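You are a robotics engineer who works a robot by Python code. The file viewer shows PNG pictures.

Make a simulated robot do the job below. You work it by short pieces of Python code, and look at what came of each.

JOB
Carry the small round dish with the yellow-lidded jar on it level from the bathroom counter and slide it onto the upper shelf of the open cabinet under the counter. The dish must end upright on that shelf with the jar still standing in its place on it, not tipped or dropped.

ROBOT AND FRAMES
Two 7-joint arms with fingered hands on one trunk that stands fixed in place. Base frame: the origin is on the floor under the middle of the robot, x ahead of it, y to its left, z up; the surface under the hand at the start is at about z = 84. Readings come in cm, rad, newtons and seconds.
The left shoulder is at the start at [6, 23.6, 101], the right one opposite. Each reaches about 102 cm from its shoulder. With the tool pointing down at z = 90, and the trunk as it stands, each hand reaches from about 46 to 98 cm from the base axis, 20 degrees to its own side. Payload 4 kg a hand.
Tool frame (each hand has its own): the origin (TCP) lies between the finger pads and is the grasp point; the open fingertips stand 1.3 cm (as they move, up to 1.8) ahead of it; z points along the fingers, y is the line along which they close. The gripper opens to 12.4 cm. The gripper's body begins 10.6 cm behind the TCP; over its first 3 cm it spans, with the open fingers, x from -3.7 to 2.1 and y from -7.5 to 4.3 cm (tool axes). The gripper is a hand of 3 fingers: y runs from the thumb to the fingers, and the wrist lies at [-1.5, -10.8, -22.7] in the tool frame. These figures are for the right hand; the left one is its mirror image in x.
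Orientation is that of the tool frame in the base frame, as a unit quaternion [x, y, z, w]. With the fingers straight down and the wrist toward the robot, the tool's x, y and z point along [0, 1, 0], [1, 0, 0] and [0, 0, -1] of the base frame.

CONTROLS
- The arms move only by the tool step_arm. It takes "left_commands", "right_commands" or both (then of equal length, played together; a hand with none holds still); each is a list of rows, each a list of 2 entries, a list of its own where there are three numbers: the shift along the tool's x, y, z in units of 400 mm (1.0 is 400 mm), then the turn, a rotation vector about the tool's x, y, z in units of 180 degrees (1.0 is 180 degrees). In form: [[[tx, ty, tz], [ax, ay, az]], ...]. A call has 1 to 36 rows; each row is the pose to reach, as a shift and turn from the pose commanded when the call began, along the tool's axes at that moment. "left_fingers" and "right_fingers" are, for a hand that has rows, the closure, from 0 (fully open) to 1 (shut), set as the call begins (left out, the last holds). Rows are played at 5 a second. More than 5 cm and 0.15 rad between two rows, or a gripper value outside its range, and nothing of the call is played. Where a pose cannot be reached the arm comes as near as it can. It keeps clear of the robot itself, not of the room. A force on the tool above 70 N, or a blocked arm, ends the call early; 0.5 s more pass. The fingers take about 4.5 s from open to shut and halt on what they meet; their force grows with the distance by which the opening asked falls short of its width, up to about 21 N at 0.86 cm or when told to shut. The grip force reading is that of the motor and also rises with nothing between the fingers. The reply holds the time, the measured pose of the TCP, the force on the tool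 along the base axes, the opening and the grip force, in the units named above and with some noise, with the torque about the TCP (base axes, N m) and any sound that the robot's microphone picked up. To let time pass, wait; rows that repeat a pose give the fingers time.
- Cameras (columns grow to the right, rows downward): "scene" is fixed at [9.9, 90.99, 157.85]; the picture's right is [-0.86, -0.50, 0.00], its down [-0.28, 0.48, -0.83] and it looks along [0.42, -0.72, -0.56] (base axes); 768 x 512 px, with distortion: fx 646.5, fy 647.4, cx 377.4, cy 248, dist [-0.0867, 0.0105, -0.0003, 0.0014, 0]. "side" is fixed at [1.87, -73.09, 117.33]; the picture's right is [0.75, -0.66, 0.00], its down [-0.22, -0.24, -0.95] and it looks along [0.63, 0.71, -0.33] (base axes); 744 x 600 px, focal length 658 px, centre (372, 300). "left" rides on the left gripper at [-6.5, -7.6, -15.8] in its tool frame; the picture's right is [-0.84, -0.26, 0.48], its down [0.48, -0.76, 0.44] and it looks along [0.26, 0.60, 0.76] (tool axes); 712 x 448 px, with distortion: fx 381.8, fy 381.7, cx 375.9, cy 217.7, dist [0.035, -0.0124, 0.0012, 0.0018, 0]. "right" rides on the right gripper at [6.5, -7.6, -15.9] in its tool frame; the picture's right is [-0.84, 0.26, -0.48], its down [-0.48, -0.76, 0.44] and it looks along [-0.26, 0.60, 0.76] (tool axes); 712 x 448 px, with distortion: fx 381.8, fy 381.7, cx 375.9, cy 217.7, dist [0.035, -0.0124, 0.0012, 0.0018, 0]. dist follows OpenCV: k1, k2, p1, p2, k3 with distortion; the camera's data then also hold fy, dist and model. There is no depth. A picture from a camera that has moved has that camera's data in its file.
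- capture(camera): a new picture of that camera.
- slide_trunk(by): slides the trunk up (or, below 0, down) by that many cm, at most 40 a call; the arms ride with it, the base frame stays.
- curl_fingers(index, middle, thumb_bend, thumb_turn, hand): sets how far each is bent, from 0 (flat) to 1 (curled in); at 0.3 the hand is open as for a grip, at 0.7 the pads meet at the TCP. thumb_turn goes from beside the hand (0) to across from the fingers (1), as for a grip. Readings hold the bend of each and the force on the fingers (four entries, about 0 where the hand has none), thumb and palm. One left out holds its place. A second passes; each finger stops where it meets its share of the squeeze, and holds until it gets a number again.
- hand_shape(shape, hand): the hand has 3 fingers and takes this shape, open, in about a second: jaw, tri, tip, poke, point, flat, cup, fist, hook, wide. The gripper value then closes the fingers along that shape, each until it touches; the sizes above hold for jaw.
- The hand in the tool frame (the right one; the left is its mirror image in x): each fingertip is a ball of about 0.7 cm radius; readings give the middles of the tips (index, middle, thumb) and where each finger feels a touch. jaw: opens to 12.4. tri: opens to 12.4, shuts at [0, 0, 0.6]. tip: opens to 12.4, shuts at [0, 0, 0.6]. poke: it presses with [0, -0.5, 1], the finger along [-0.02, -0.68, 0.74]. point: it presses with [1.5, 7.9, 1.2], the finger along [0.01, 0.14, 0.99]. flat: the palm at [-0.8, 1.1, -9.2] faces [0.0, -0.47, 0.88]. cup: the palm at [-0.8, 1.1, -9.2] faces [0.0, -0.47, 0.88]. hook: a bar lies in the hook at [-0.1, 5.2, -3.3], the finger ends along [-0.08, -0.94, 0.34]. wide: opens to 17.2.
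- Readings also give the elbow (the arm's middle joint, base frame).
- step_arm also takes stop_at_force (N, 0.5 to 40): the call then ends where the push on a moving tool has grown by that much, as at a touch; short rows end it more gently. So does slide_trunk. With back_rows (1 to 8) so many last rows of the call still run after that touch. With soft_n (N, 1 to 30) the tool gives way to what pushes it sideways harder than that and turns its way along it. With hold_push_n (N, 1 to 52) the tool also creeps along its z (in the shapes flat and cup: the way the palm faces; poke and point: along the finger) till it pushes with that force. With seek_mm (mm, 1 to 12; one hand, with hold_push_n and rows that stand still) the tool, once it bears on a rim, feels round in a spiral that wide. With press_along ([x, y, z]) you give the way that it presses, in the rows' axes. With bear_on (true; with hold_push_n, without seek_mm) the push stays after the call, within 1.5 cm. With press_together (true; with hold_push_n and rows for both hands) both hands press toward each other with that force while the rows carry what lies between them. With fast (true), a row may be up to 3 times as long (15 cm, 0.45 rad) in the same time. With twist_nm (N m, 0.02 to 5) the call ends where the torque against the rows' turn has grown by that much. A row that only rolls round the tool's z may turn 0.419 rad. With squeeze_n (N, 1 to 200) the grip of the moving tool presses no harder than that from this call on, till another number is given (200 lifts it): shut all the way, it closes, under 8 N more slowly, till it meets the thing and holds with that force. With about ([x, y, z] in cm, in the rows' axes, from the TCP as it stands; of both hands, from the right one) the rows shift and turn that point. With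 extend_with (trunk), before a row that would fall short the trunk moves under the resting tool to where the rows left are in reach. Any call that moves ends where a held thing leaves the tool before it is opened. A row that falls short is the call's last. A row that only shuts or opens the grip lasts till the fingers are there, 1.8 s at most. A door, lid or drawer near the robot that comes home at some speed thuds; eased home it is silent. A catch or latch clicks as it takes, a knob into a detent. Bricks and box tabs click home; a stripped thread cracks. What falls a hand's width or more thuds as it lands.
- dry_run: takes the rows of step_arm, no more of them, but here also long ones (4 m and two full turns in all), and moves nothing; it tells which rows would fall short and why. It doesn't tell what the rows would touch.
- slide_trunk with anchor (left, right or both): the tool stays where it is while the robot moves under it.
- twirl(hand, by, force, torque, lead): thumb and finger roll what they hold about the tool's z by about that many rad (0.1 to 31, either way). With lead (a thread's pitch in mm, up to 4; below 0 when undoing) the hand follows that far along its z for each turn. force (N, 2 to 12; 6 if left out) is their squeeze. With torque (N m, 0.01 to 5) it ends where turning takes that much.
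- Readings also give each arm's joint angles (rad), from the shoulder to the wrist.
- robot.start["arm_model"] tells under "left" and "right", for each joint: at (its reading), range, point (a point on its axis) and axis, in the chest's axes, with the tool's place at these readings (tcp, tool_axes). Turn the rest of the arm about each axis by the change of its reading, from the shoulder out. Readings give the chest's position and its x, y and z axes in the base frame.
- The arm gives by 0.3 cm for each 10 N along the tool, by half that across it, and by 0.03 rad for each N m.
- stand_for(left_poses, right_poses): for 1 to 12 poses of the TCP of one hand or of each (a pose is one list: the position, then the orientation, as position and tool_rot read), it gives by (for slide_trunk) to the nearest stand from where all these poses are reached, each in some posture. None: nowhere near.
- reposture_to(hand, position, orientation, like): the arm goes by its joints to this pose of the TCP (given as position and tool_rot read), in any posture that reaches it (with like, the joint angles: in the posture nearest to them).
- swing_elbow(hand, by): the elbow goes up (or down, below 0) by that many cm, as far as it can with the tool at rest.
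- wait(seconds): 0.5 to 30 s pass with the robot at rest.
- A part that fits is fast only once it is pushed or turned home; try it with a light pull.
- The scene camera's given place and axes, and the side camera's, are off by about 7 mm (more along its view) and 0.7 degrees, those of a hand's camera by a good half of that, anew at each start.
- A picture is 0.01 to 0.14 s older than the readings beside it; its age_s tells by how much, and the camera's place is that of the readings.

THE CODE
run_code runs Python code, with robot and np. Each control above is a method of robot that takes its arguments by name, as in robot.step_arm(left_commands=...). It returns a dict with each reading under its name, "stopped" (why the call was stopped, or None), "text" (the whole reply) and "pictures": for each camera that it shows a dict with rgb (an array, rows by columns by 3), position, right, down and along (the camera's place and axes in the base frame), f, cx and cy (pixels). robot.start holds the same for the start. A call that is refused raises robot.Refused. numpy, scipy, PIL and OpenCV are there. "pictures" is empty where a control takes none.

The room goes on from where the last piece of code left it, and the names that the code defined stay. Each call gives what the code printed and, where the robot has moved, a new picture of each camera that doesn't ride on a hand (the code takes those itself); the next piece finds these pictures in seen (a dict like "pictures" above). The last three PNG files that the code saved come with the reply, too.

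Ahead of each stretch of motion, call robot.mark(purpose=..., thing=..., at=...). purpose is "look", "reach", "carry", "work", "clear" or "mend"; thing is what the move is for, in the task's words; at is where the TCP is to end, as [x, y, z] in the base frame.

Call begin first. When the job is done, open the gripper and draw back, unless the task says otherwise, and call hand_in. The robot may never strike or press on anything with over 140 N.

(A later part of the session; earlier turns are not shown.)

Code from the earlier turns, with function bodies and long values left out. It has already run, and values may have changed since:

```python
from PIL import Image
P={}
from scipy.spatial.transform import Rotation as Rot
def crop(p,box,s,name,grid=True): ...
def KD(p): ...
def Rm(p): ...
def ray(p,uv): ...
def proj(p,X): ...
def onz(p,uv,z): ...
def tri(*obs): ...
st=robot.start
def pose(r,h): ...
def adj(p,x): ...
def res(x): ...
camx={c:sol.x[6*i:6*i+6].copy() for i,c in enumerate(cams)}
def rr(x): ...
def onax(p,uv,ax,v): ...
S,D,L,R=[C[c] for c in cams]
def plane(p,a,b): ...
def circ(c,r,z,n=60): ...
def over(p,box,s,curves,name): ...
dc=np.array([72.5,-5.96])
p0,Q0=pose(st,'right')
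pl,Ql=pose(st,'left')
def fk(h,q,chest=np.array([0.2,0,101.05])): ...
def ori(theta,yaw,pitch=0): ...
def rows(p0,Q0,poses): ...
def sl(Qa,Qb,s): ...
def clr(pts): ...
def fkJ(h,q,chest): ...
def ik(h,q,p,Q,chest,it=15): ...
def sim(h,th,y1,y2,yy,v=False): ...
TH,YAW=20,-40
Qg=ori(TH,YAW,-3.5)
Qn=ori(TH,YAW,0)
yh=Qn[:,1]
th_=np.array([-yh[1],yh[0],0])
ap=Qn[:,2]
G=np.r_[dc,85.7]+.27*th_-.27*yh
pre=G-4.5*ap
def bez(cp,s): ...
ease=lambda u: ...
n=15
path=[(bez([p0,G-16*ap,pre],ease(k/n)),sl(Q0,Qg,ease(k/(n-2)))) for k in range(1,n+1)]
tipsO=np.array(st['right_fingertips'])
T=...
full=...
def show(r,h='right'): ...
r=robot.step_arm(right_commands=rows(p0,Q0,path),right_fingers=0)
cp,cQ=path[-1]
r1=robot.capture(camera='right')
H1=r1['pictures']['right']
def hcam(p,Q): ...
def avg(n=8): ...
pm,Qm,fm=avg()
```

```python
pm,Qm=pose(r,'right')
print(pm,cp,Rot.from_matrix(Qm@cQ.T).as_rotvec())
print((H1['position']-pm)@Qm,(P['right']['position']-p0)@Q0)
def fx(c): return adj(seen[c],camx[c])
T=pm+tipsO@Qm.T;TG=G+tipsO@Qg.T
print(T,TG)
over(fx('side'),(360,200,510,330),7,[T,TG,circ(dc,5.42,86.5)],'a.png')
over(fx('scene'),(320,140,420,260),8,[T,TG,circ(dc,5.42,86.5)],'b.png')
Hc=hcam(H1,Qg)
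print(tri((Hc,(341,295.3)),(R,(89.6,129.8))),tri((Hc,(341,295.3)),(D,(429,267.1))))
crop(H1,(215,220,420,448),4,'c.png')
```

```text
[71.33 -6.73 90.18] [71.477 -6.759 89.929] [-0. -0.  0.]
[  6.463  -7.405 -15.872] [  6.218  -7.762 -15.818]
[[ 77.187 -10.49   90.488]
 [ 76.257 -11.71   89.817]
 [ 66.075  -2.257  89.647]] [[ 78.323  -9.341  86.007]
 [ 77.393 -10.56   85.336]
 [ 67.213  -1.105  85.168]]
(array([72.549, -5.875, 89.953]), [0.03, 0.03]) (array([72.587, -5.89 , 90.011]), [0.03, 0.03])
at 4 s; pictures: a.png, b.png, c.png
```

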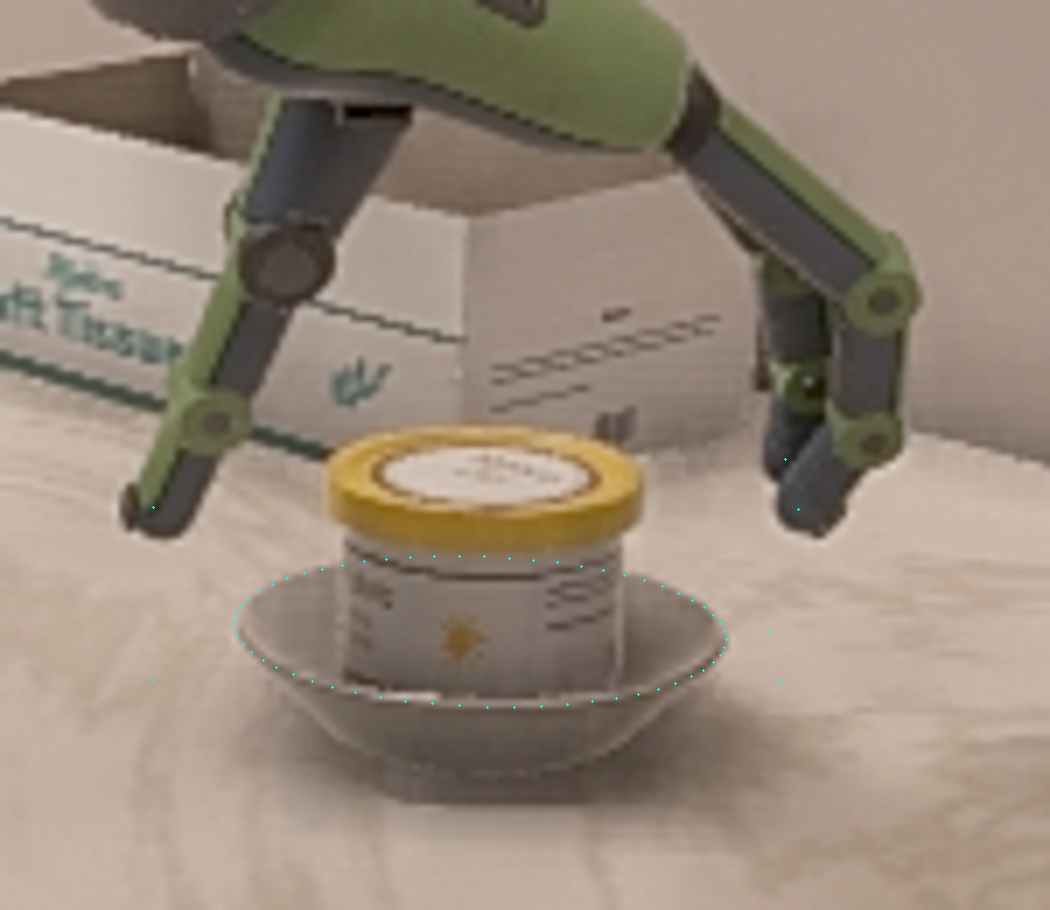

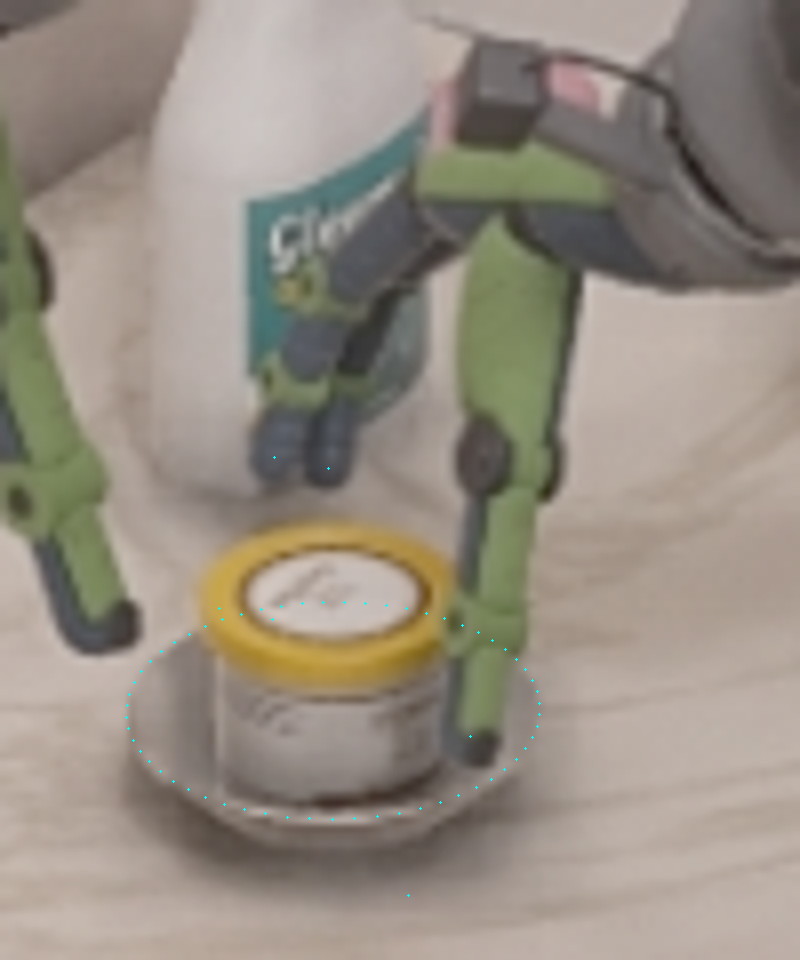

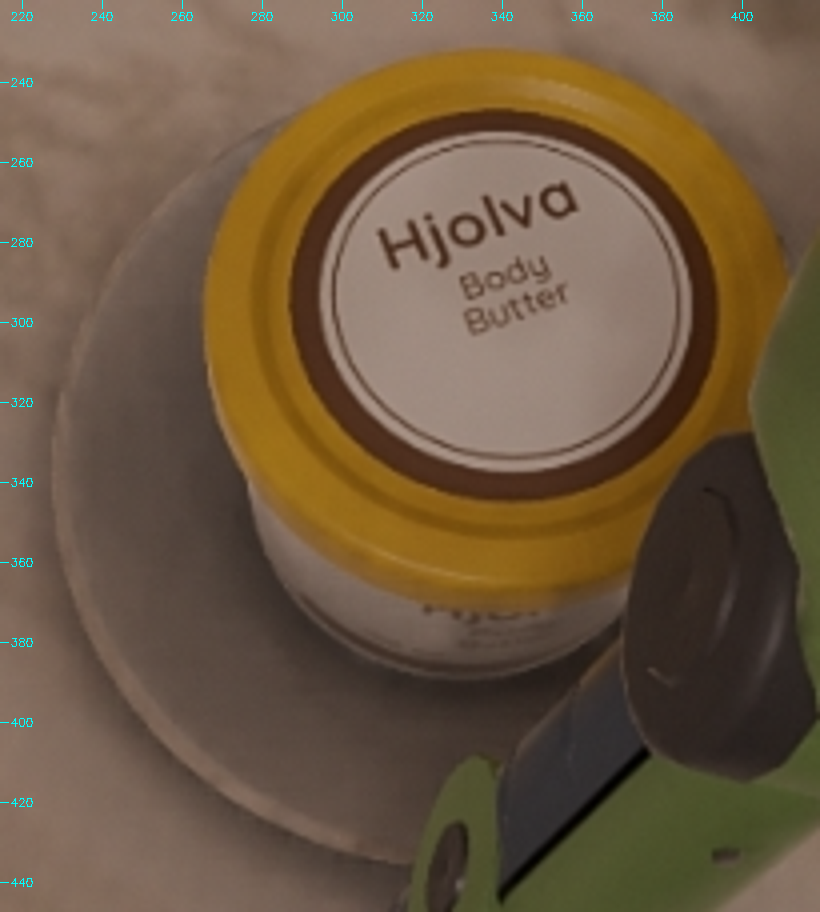

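```python
cp=cp+[0,-.04,.18]
dc=np.array([72.56,-5.93])
G=np.r_[dc,85.65]+.27*th_-.27*yh
def go(poses,**kw):
    global cp,cQ,r
    r=robot.step_arm(right_commands=rows(cp,cQ,poses),**kw)
    show(r)
    if r['stopped']: print(r['text']);cp,cQ=pose(r,'right')
    else: cp,cQ=poses[-1]
    print('cmd',cp)
    return r
def snap():
    H=robot.capture(camera='right')['pictures']['right']
    sd=adj(robot.capture(camera='side')['pictures']['side'],camx['side'])
    sc=adj(robot.capture(camera='scene')['pictures']['scene'],camx['scene'])
    return hcam(H,cQ),sd,sc
go([(cp+(G-cp)*s,Qg) for s in (.15,.4,.65,.88,1)],stop_at_force=4)
H2,D2,S2=snap()
T=G+tipsO@Qg.T
over(D2,(360,220,510,340),7,[T,circ(dc,5.42,86.5)],'a.png')
over(S2,(320,150,420,270),8,[T,circ(dc,5.42,86.5)],'b.png')
over(H2,(200,120,560,448),3,[T,circ(dc,5.42,86.5)],'c.png')
```

```text
stopped None t 6.5
  right_position [72.31, -5.48, 85.65]
  right_tool_rot [0.89, 0.421, 0.17, -0.046]
  right_ft_force [-0.7, -0.2, -0.6]
  right_ft_torque [-0.01, 0.01, 0.01]
  right_opening 12.36
  right_gripper_force 0.0
  right_shape jaw
  right_bend [0.3, 0.3, 0.3, 0.98]
  right_finger forces [0.0, 0.1, 0.1, 0.1, 0.1, 0.0]
  right_fingertips [[0.79, 6.91, 0.41], [-0.88, 6.94, 0.52], [0.01, -6.92, 0.12]]
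  right_joint angles [-0.672, 0.798, -0.421, 1.78, -1.452, 0.468, 2.424]
  right_elbow [31.06, -15.06, 130.92]
  trunk travel left (down, up) [-37.3, 21.7]
  chest position [0.22, -0.05, 100.98]
cmd [72.527 -5.55  85.65 ]
at 6 s; pictures: scene, side, a.png, b.png, c.png
```

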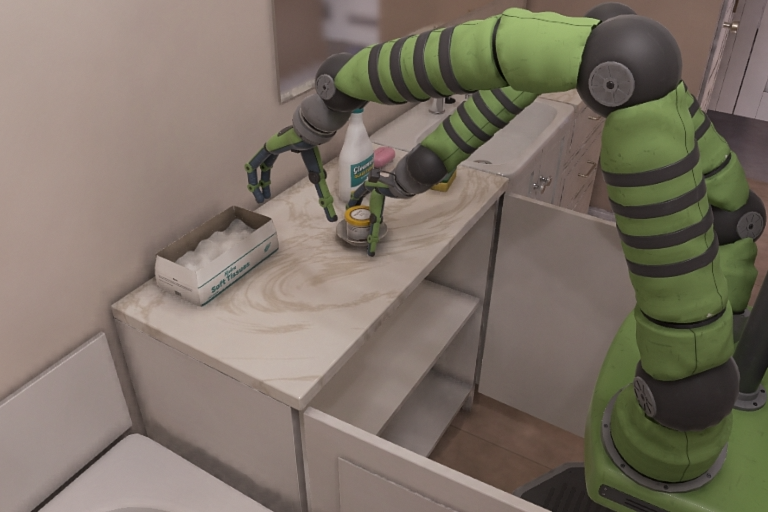

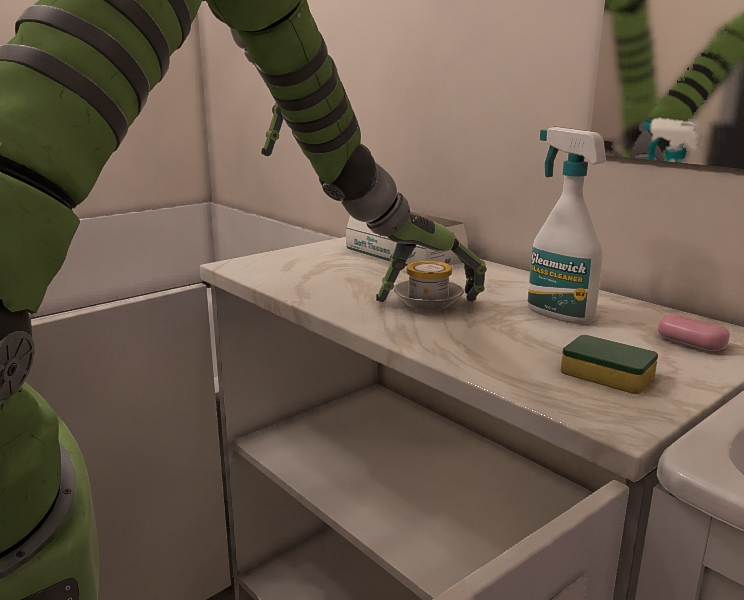

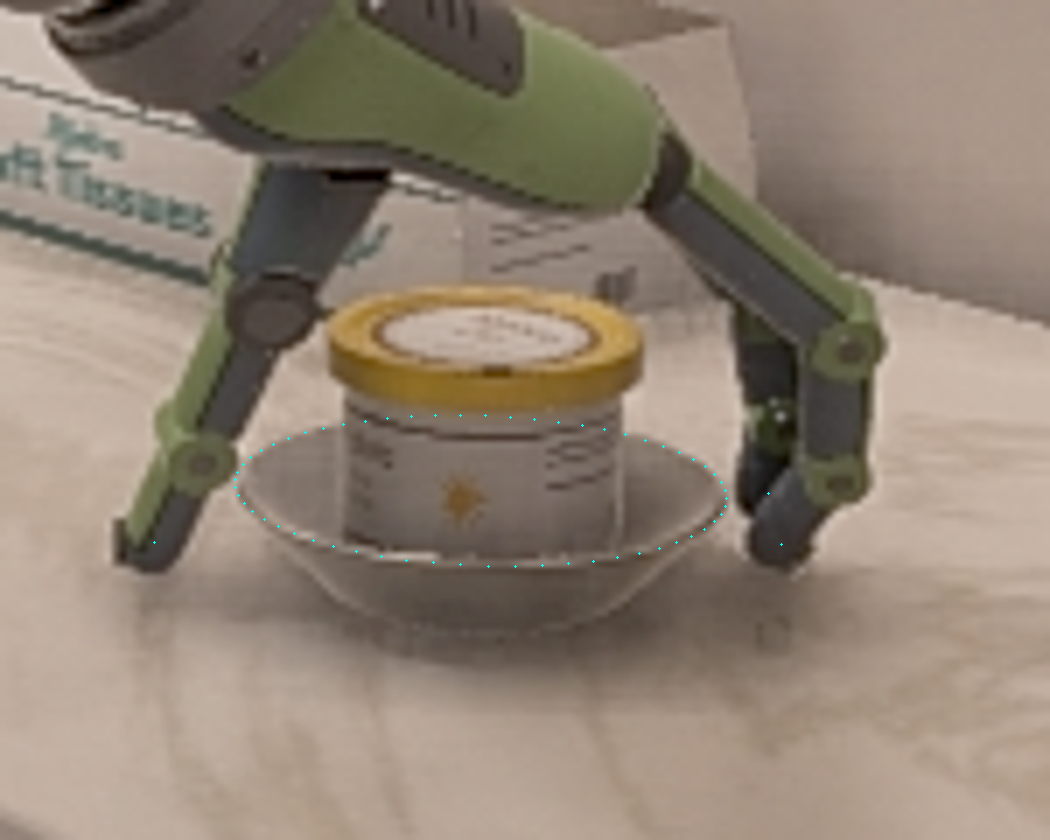

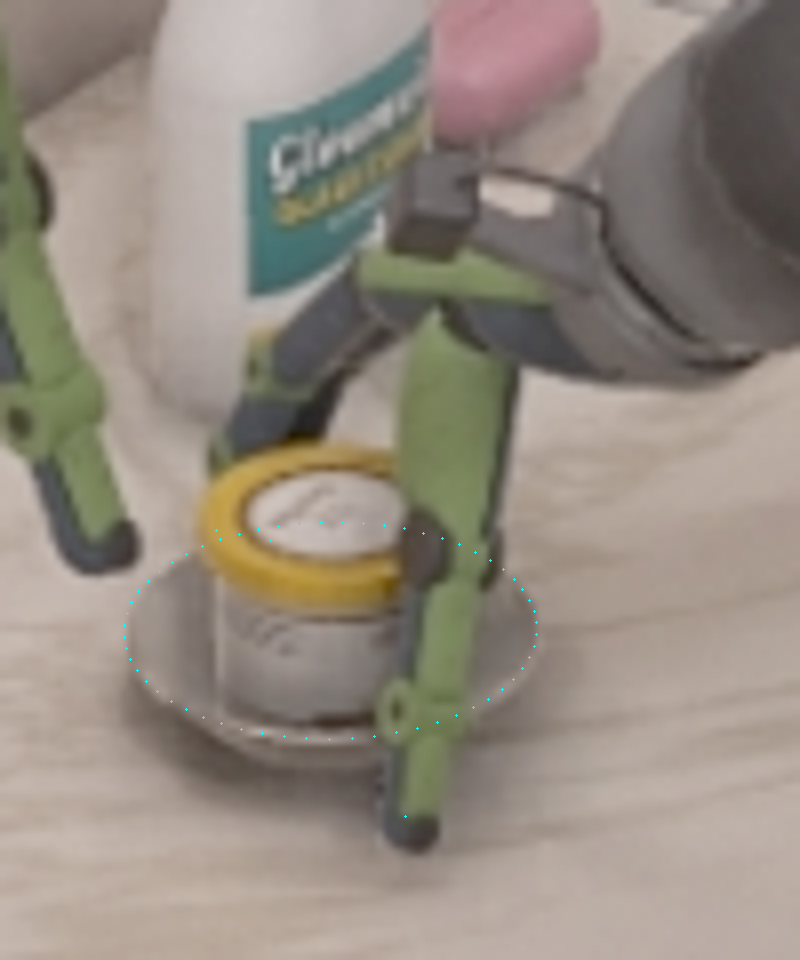

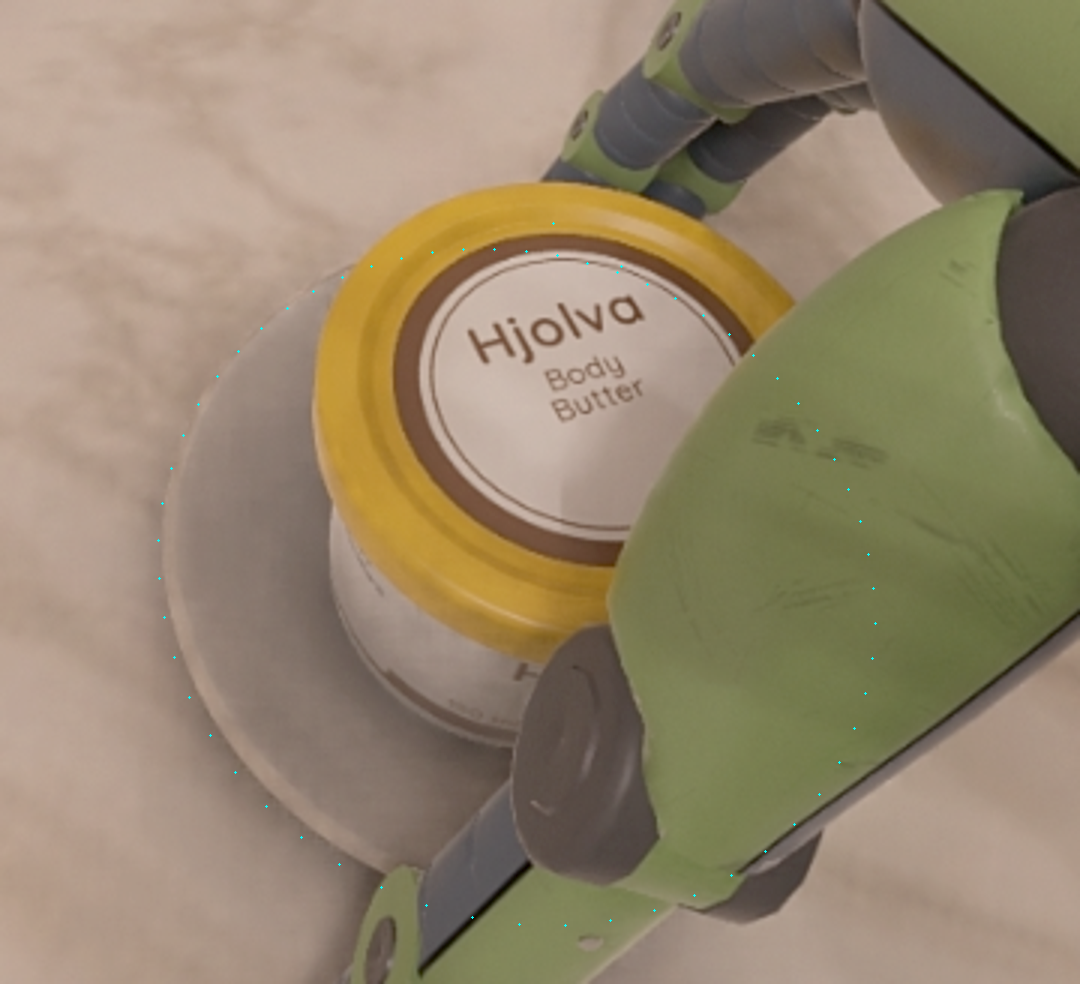

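```python
g2=cp+.12*yh
go([(g2,Qg)]*3,right_fingers=1,squeeze_n=12)
print(r['text'])
def views(dish,zr):
    global H2,D2,S2
    H2,D2,S2=snap()
    T=cp+np.array(r['right_fingertips'])@cQ.T;print('tips',T)
    cur=[T,circ(dish,5.42,zr),circ(dish,3.5,zr+3.55)]
    u=proj(D2,np.r_[dish,zr])[0].astype(int);over(D2,(u[0]-75,u[1]-70,u[0]+75,u[1]+50),7,cur,'a.png')
    u=proj(S2,np.r_[dish,zr])[0].astype(int);over(S2,(u[0]-55,u[1]-60,u[0]+55,u[1]+45),7,cur,'b.png')
    over(H2,(200,120,560,448),3,cur,'c.png')
views(dc,86.5)
```

```text
stopped None t 7.7
  right_position [72.38, -5.68, 85.73]
  right_tool_rot [0.89, 0.42, 0.169, -0.049]
  right_ft_force [0.8, 0.0, 1.7]
  right_mean force [0.31, -0.21, 1.23]
  right_ft_torque [0.07, 0.03, -0.02]
  right_opening 10.6
  right_gripper_force 11.6
  right_shape jaw
  right_bend [0.36, 0.36, 0.36, 0.98]
  right_finger forces [3.9, 1.9, 0.1, 0.0, 6.2, 0.0]
  right_fingertips [[0.76, 5.94, 0.5], [-0.97, 5.91, 0.55], [-0.04, -5.89, 0.44]]
  right_touch [[0.75, 5.54, 0.3], [-0.78, 5.36, 0.33], [-0.05, -5.48, -0.41]]
  right_joint angles [-0.668, 0.798, -0.419, 1.778, -1.45, 0.464, 2.421]
  right_elbow [31.16, -15.15, 130.76]
  trunk travel left (down, up) [-37.3, 21.7]
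  chest position [0.21, -0.05, 100.98]
cmd [72.619 -5.627 85.65 ]
clock: 7.7
left_position: [68.0, 20.51, 106.14]
left_tool_rot: [0.707, 0.707, 0.0, 0.0]
left_ft_force: [-0.5, -0.1, 0.5]
left_mean force: [0.17, -0.13, 0.17]
left_ft_torque: [0.0, -0.01, -0.03]
left_opening: 12.36
left_gripper_force: 0.1
left_shape: jaw
left_bend: [0.3, 0.3, 0.3, 0.98]
left_finger forces: [0.0, 0.0, 0.1, 0.0, 0.0, 0.0]
left_fingertips: [[-0.85, 6.88, 0.54], [0.83, 6.91, 0.52], [0.06, -6.98, 0.25]]
left_joint angles: [-0.792, 0.41, -0.766, 1.641, -0.176, 0.579, 0.161]
left_elbow: [21.04, 25.04, 137.85]
right_position: [72.38, -5.68, 85.73]
right_tool_rot: [0.89, 0.42, 0.169, -0.049]
right_ft_force: [0.8, 0.0, 1.7]
right_mean force: [0.31, -0.21, 1.23]
right_ft_torque: [0.07, 0.03, -0.02]
right_opening: 10.6
right_gripper_force: 11.6
right_shape: jaw
right_bend: [0.36, 0.36, 0.36, 0.98]
right_finger forces: [3.9, 1.9, 0.1, 0.0, 6.2, 0.0]
right_fingertips: [[0.76, 5.94, 0.5], [-0.97, 5.91, 0.55], [-0.04, -5.89, 0.44]]
right_touch: [[0.75, 5.54, 0.3], [-0.78, 5.36, 0.33], [-0.05, -5.48, -0.41]]
right_joint angles: [-0.668, 0.798, -0.419, 1.778, -1.45, 0.464, 2.421]
right_elbow: [31.16, -15.15, 130.76]
right joints allow a turn about the tool's z of: [2.443, -6.283]
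trunk travel left (down, up): [-37.3, 21.7]
chest position: [0.21, -0.05, 100.98]
chest axes: [[1.0, 0.0, -0.0022], [0.0, 1.0, -0.0004], [0.0022, 0.0004, 1.0]]
tips [[ 77.739  -8.768  85.803]
 [ 76.712 -10.006  85.164]
 [ 68.208  -1.778  84.864]]
at 8 s; pictures: scene, side, a.png, b.png, c.png
```

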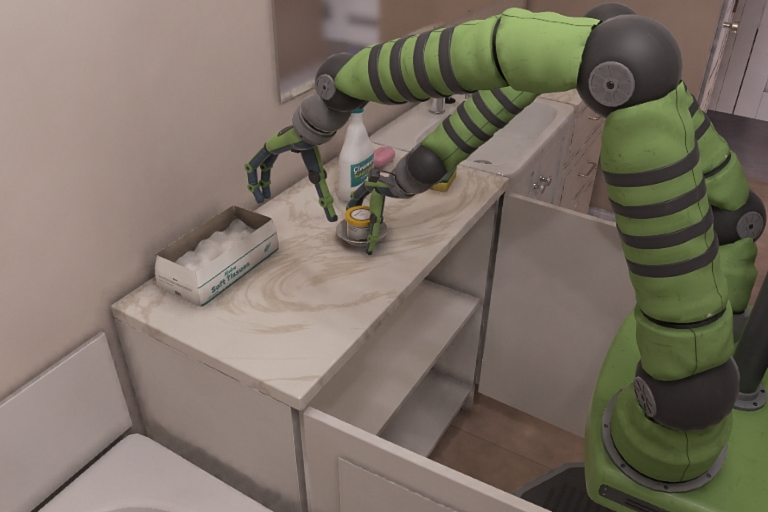

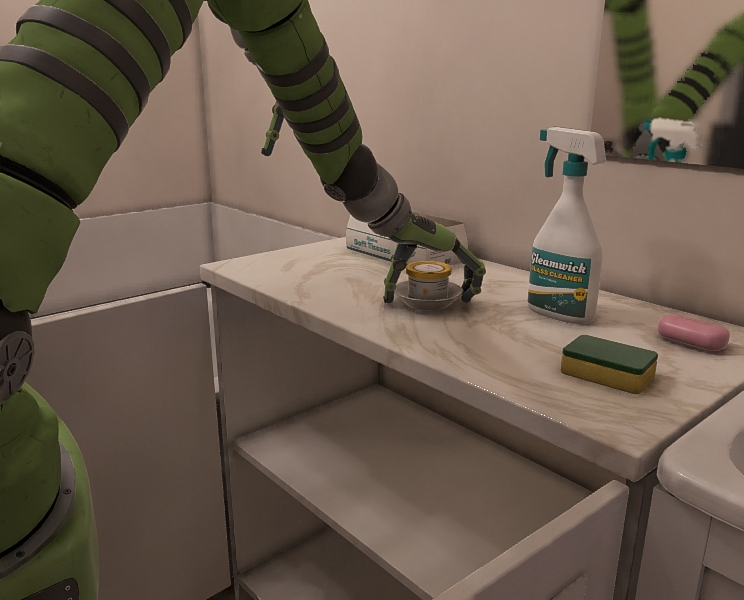

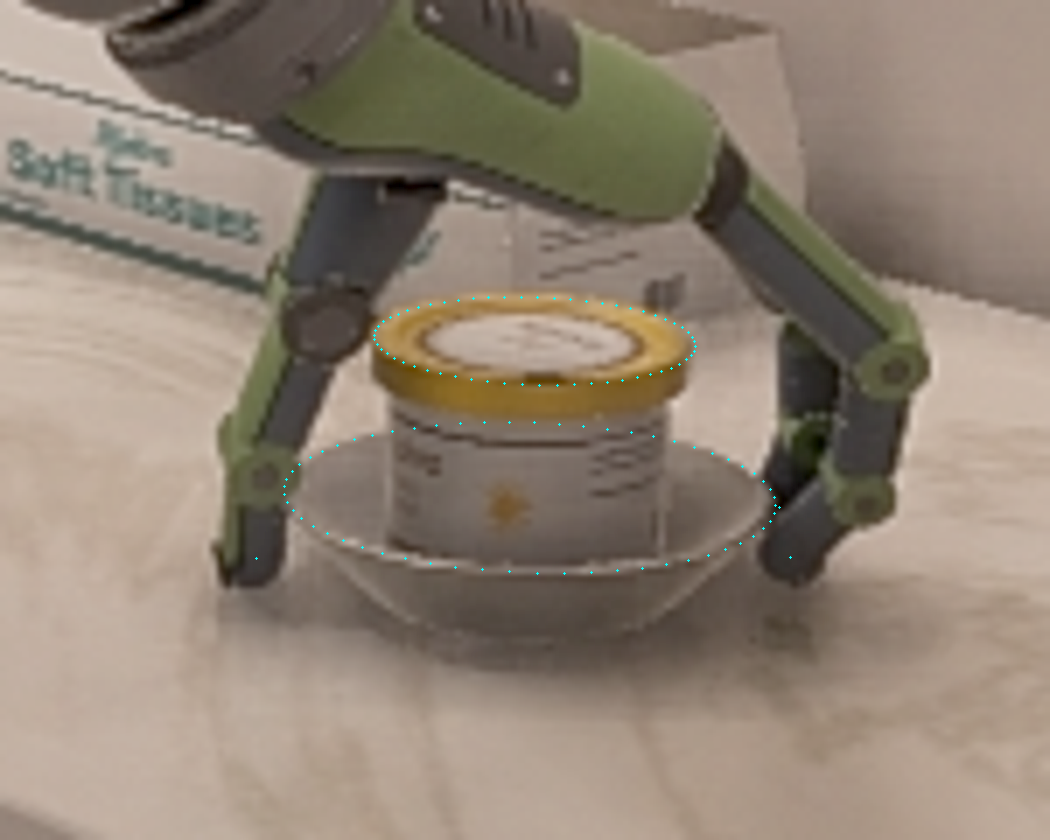

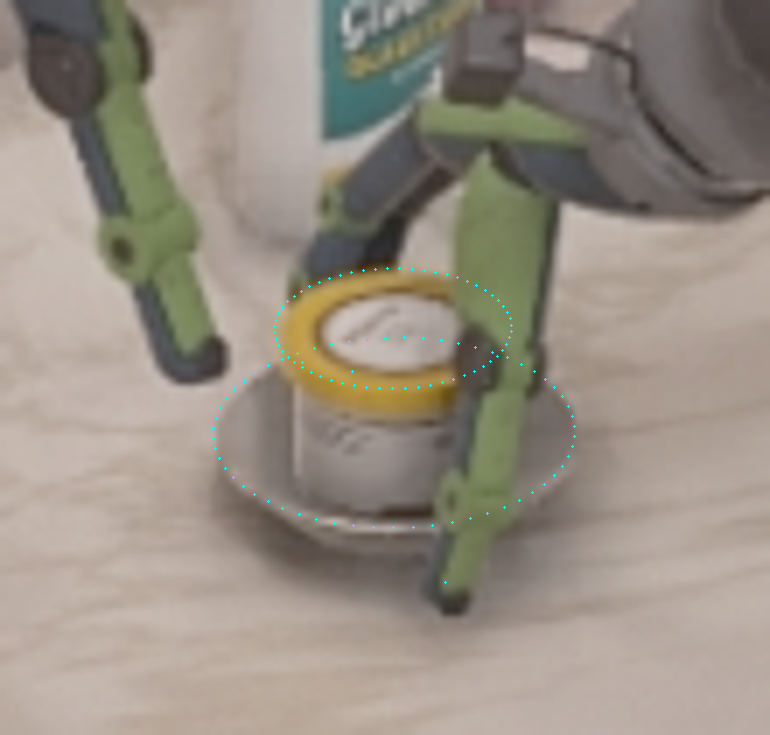

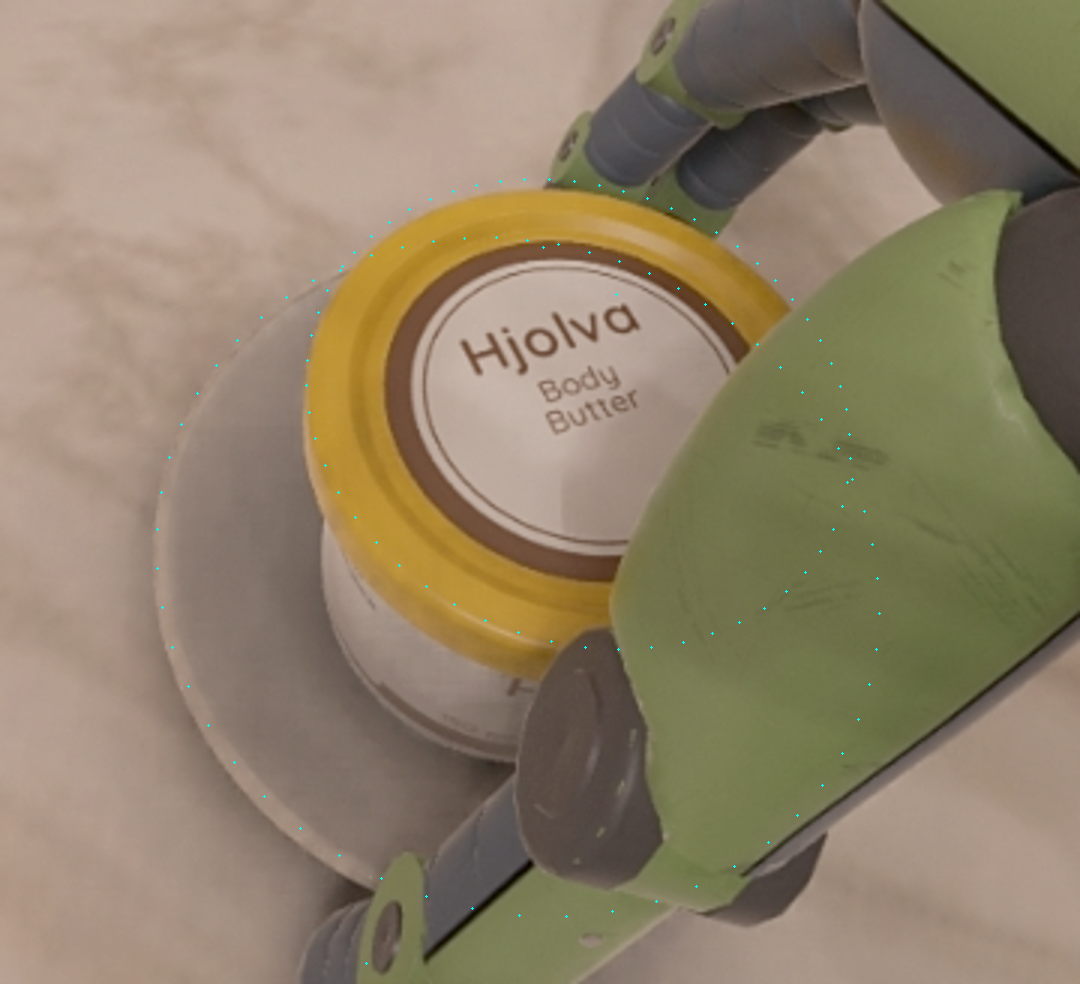

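```python
Hgrip=H2;Ggrip=cp.copy()
PL=np.array([70.,4,47.9])
robot.mark(purpose='carry',thing='small round dish with the yellow-lidded jar',at=[float(x) for x in PL])
go([(Ggrip+[0,0,z],Qg) for z in (.1,.4,.9,1.4,1.7,1.8)],squeeze_n=16)
def dishnow():
    d=cp-Ggrip;return dc+d[:2],86.5+d[2]
views(*dishnow())
```

```text
stopped None t 9.4
  right_position [72.5, -5.56, 87.36]
  right_tool_rot [0.891, 0.419, 0.17, -0.047]
  right_ft_force [0.2, -0.7, -3.0]
  right_ft_torque [0.01, -0.01, -0.03]
  right_opening 10.37
  right_gripper_force 15.6
  right_shape jaw
  right_bend [0.37, 0.37, 0.37, 0.99]
  right_finger forces [9.7, 5.5, 0.0, 0.0, 14.8, 0.1]
  right_fingertips [[0.81, 5.78, 0.49], [-0.97, 5.91, 0.55], [0.02, -5.75, 0.51]]
  right_touch [[0.7, 5.47, 0.13], [-0.89, 5.36, 0.4], [0.08, -5.15, -0.57]]
  right_joint angles [-0.665, 0.768, -0.401, 1.768, -1.4, 0.489, 2.349]
  right_elbow [30.5, -16.06, 131.53]
  trunk travel left (down, up) [-37.3, 21.7]
  chest position [0.23, -0.05, 100.98]
cmd [72.619 -5.627 87.45 ]
tips [[ 77.644  -8.631  87.62 ]
 [ 76.712 -10.006  86.964]
 [ 68.368  -1.808  86.627]]
at 9 s; pictures: scene, side, a.png, b.png, c.png
```

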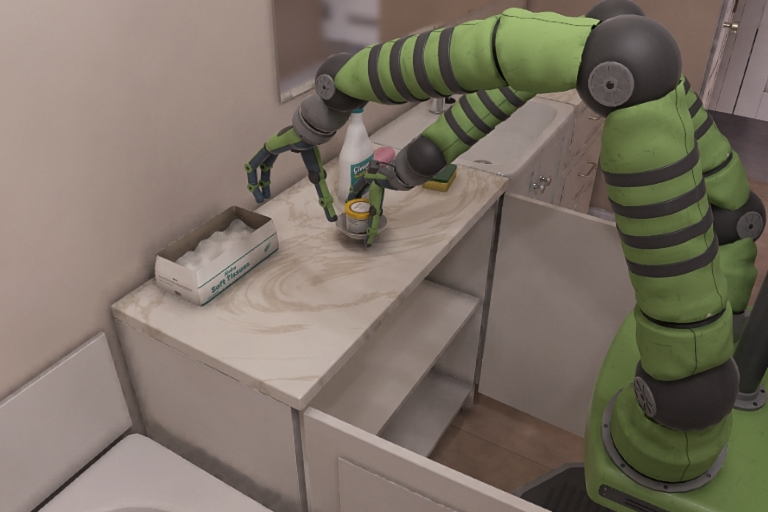

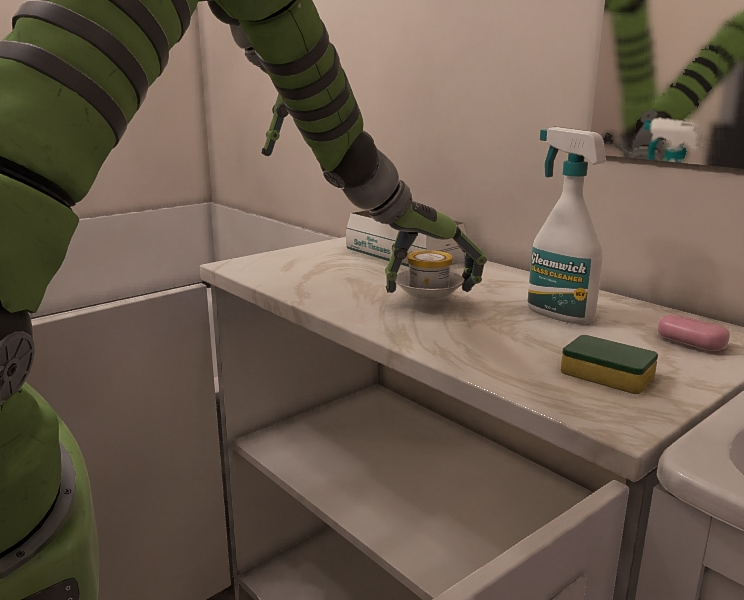

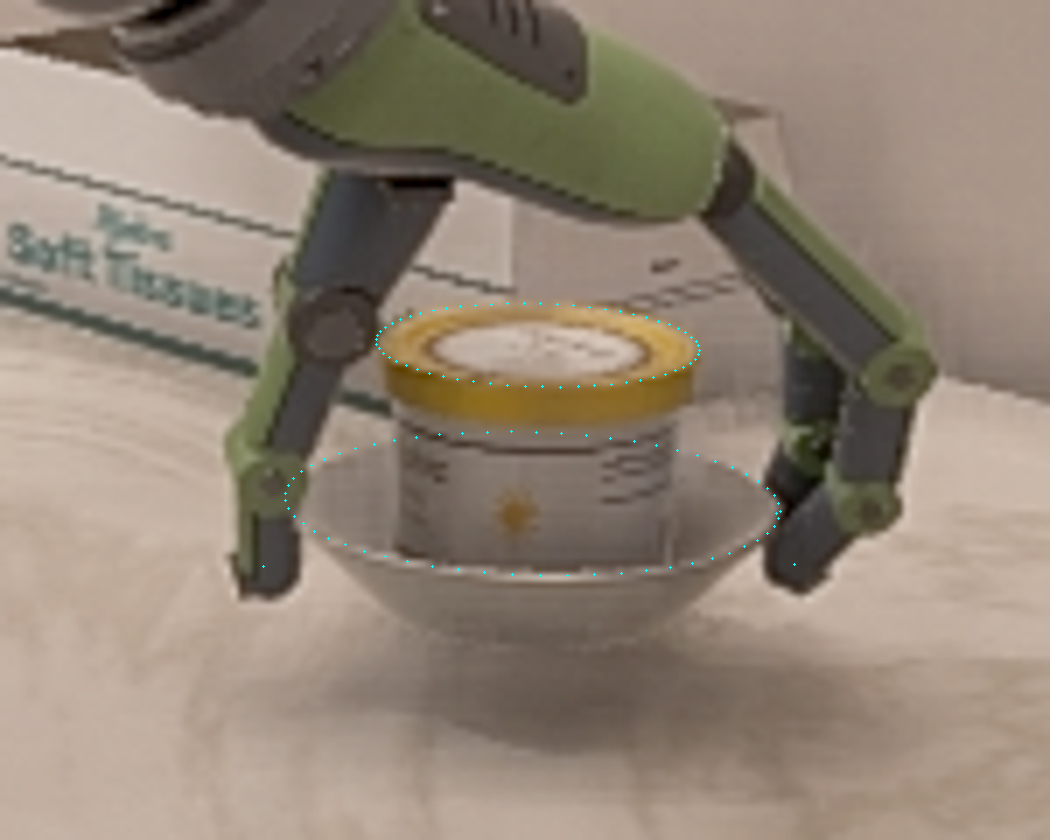

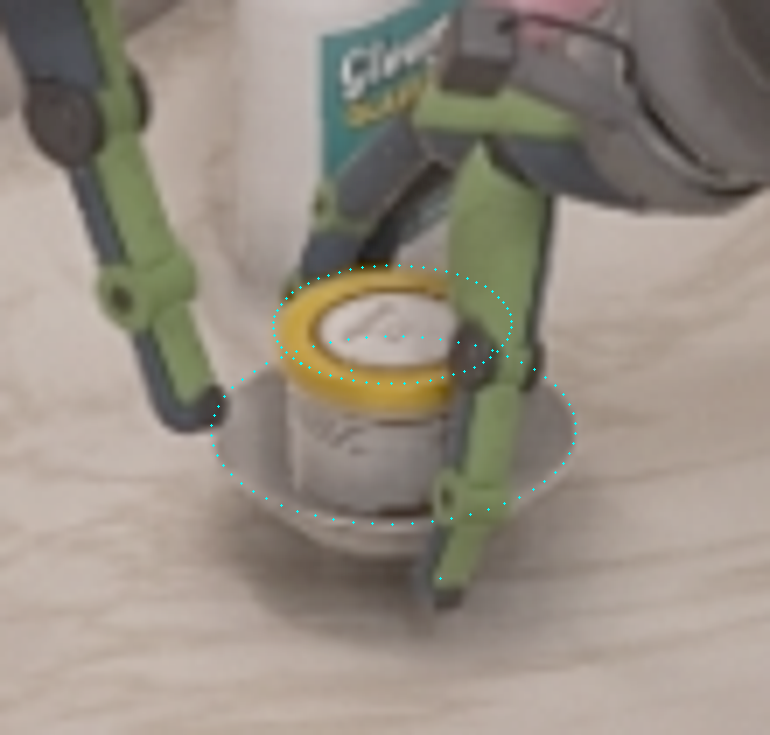

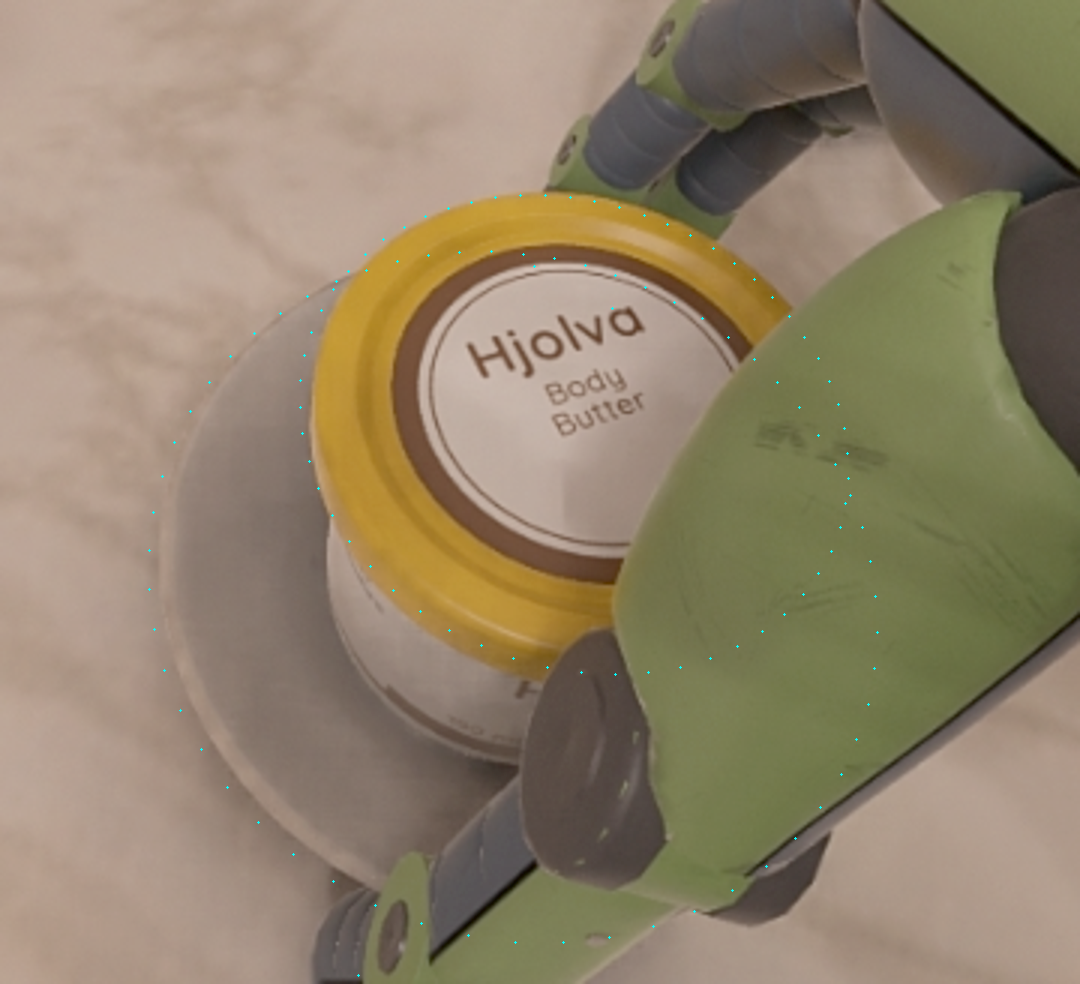

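```python
n=16
B=np.array([46.,3,88])
path=[(bez([cp,(cp+B)/2+[0,0,1.6],B],ease(k/n)),Qg) for k in range(1,n+1)]
lpath=[(pl+np.array([-5,0,21])*ease(k/n),Ql) for k in range(1,n+1)]
d=robot.dry_run(right_commands=rows(cp,cQ,path),left_commands=rows(pl,Ql,lpath));print(d['text'])
if 'every row is in reach' in d['text']:
    go(path,left_commands=rows(pl,Ql,lpath))
    print(r['left_position'],r['left_elbow'],r['left_joint angles'])
    views(*dishnow())
    Image.fromarray(H2['rgb']).save('h.png')
```

```text
every row is in reach
left fingertips at the last pose, as now bent (base frame): [[69.8, 19.7, 126.8], [69.8, 21.4, 126.8], [56.0, 20.5, 127.1]]
right fingertips at the last pose, as now bent (base frame): [[50.9, 0.0, 88.1], [49.9, -1.3, 87.5], [41.6, 6.8, 87.1]]
stopped None t 13.8
  right_position [45.93, 2.98, 87.95]
  right_tool_rot [0.89, 0.421, 0.17, -0.047]
  right_ft_force [-0.4, -0.5, -3.0]
  right_ft_torque [0.01, 0.0, 0.02]
  right_opening 10.36
  right_gripper_force 16.3
  right_shape jaw
  right_bend [0.37, 0.37, 0.37, 0.99]
  right_finger forces [9.7, 5.3, 0.1, 0.0, 14.5, 0.0]
  right_fingertips [[0.81, 5.78, 0.49], [-0.97, 5.91, 0.55], [0.02, -5.75, 0.51]]
  right_touch [[0.66, 5.48, 0.17], [-0.84, 5.41, 0.48], [-0.08, -5.15, -0.65]]
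  right_joint angles [-1.115, 0.559, -0.298, 2.337, -1.447, 0.77, 2.878]
  right_elbow [17.83, -14.62, 137.91]
  trunk travel left (down, up) [-37.3, 21.7]
  chest position [0.18, -0.0, 101.0]
cmd [46.  3. 88.]
[63.0, 20.53, 127.26] [16.79, 27.34, 139.38] [-0.925, 0.29, -0.752, 1.234, -0.26, 1.122, 0.18]
tips [[51.025 -0.004 88.17 ]
 [50.094 -1.379 87.514]
 [41.75   6.819 87.177]]
at 14 s; pictures: scene, side, b.png, c.png, h.png
```

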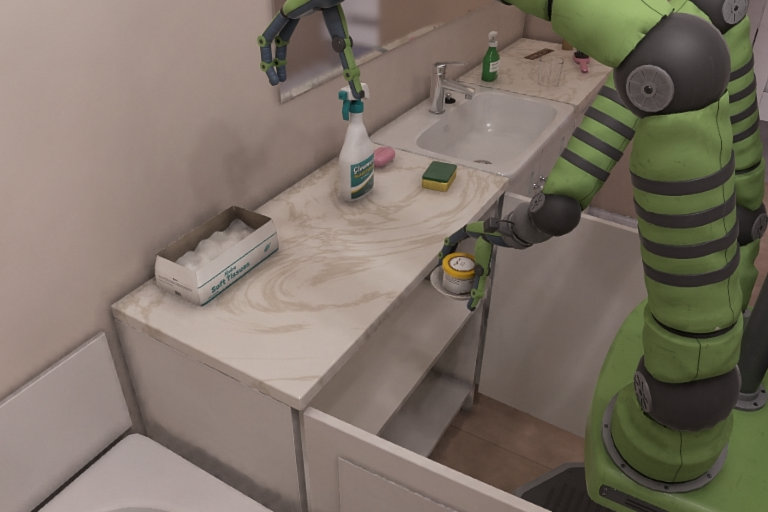

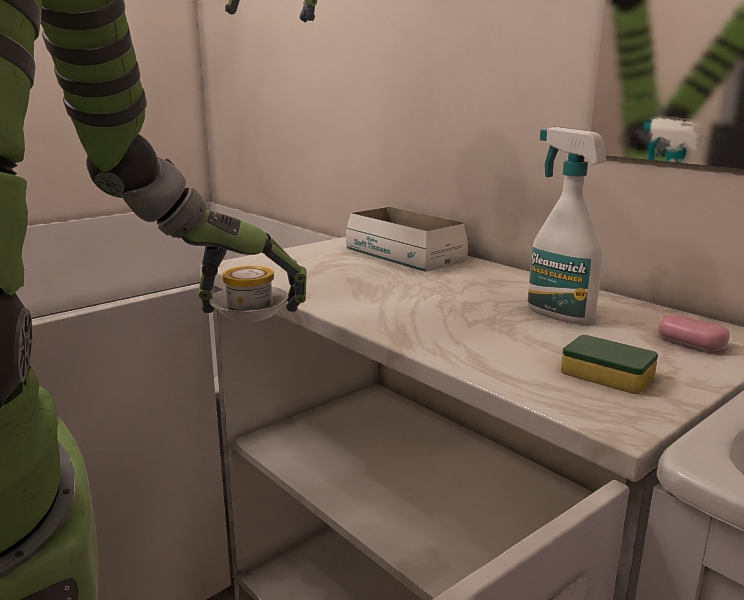

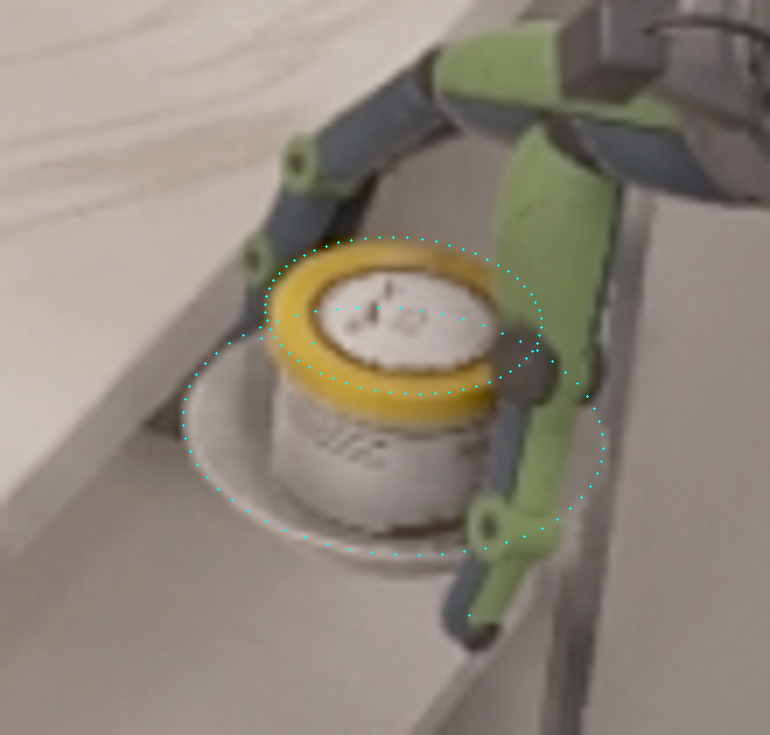

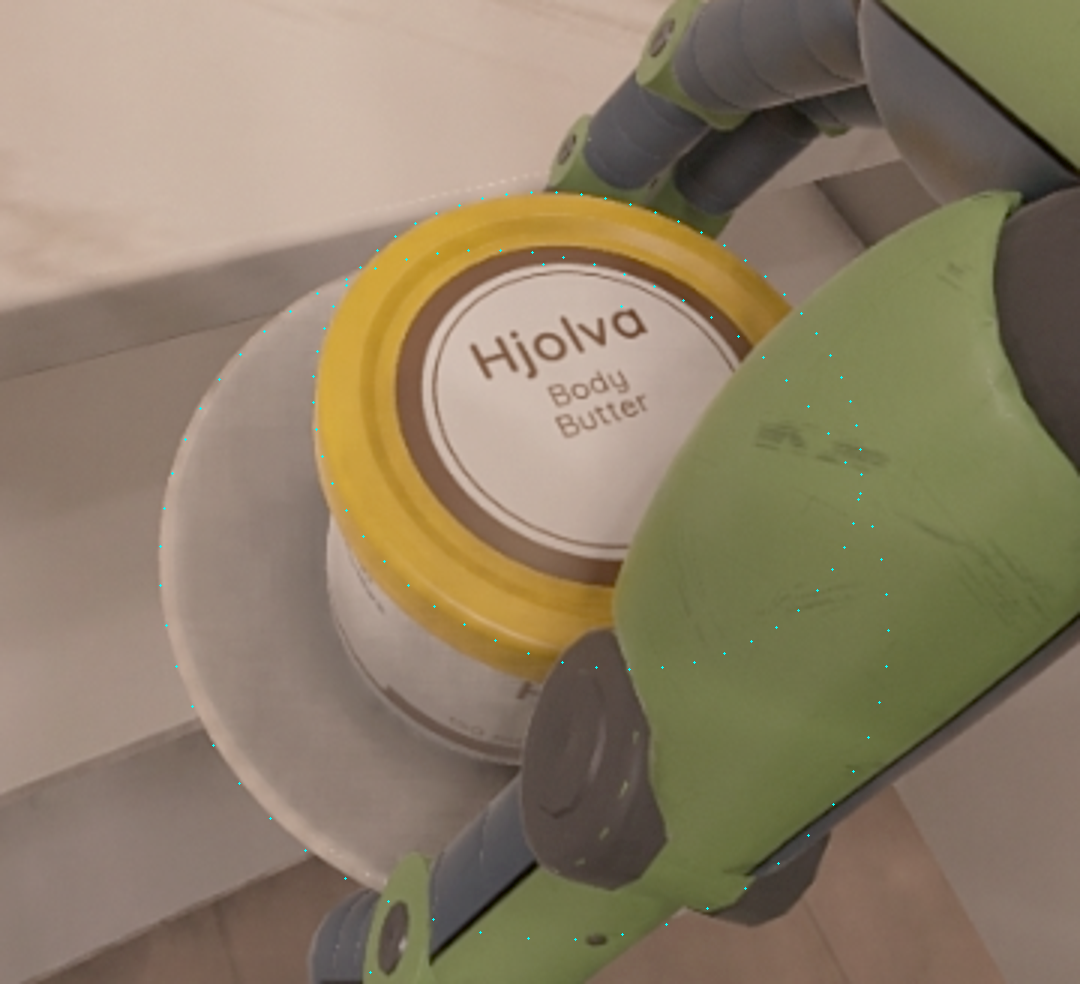

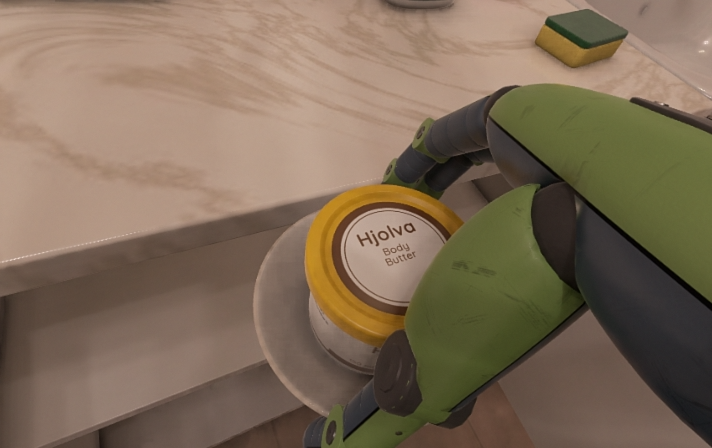

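```python
print('counter edge',onz(H2,(0,264),84),onz(H2,(360,182),84))
n_,o=plane(H2,(104,426),(265,360))
for cam,uvs in((D,[(234,441.5),(330,517),(433,597)]),(S,[(479,298),(376,435)])):
    for uv in uvs:
        o2,d=ray(cam,uv); print(o2+d*((o-o2)@n_)/(d@n_))
print('at 46.2',onz(H2,(104,426),46.2),onz(H2,(265,360),46.2))
print('door',[onz(D2,uv,80.5).round(1) for uv in[(30,321),(30,327),(120,307),(205,288)]])
print(fkJ('left',r['left_joint angles'],np.array(r['chest position'])-[0,0,37])[2])
crop(S2,(280,300,768,512),2,'a.png')
Hedge=H2
```

```text
counter edge [56.256 18.492 84.   ] [56.621 -1.935 84.   ]
[58.105 32.452 47.805]
[59.314  2.656 46.123]
[ 60.168 -20.857  45.101]
[ 64.114 -59.525  35.756]
[59.671  9.074 44.626]
at 46.2 [58.799 25.077 46.2  ] [59.226  5.549 46.2  ]
door [array([25.9, 36.3, 80.5]), array([25.1, 33.5, 80.5]), array([39.3, 33.7, 80.5]), array([55.2, 34. , 80.5])]
[[  6.02   17.68   47.87 ]
 [  6.001  23.589  64.03 ]
 [  8.026  24.955  75.706]
 [ 16.567  27.308 102.384]
 [ 27.461  26.09  108.426]
 [ 51.936  22.033 113.17 ]
 [ 56.147  22.039 107.594]]
at 14 s; pictures: a.png
```

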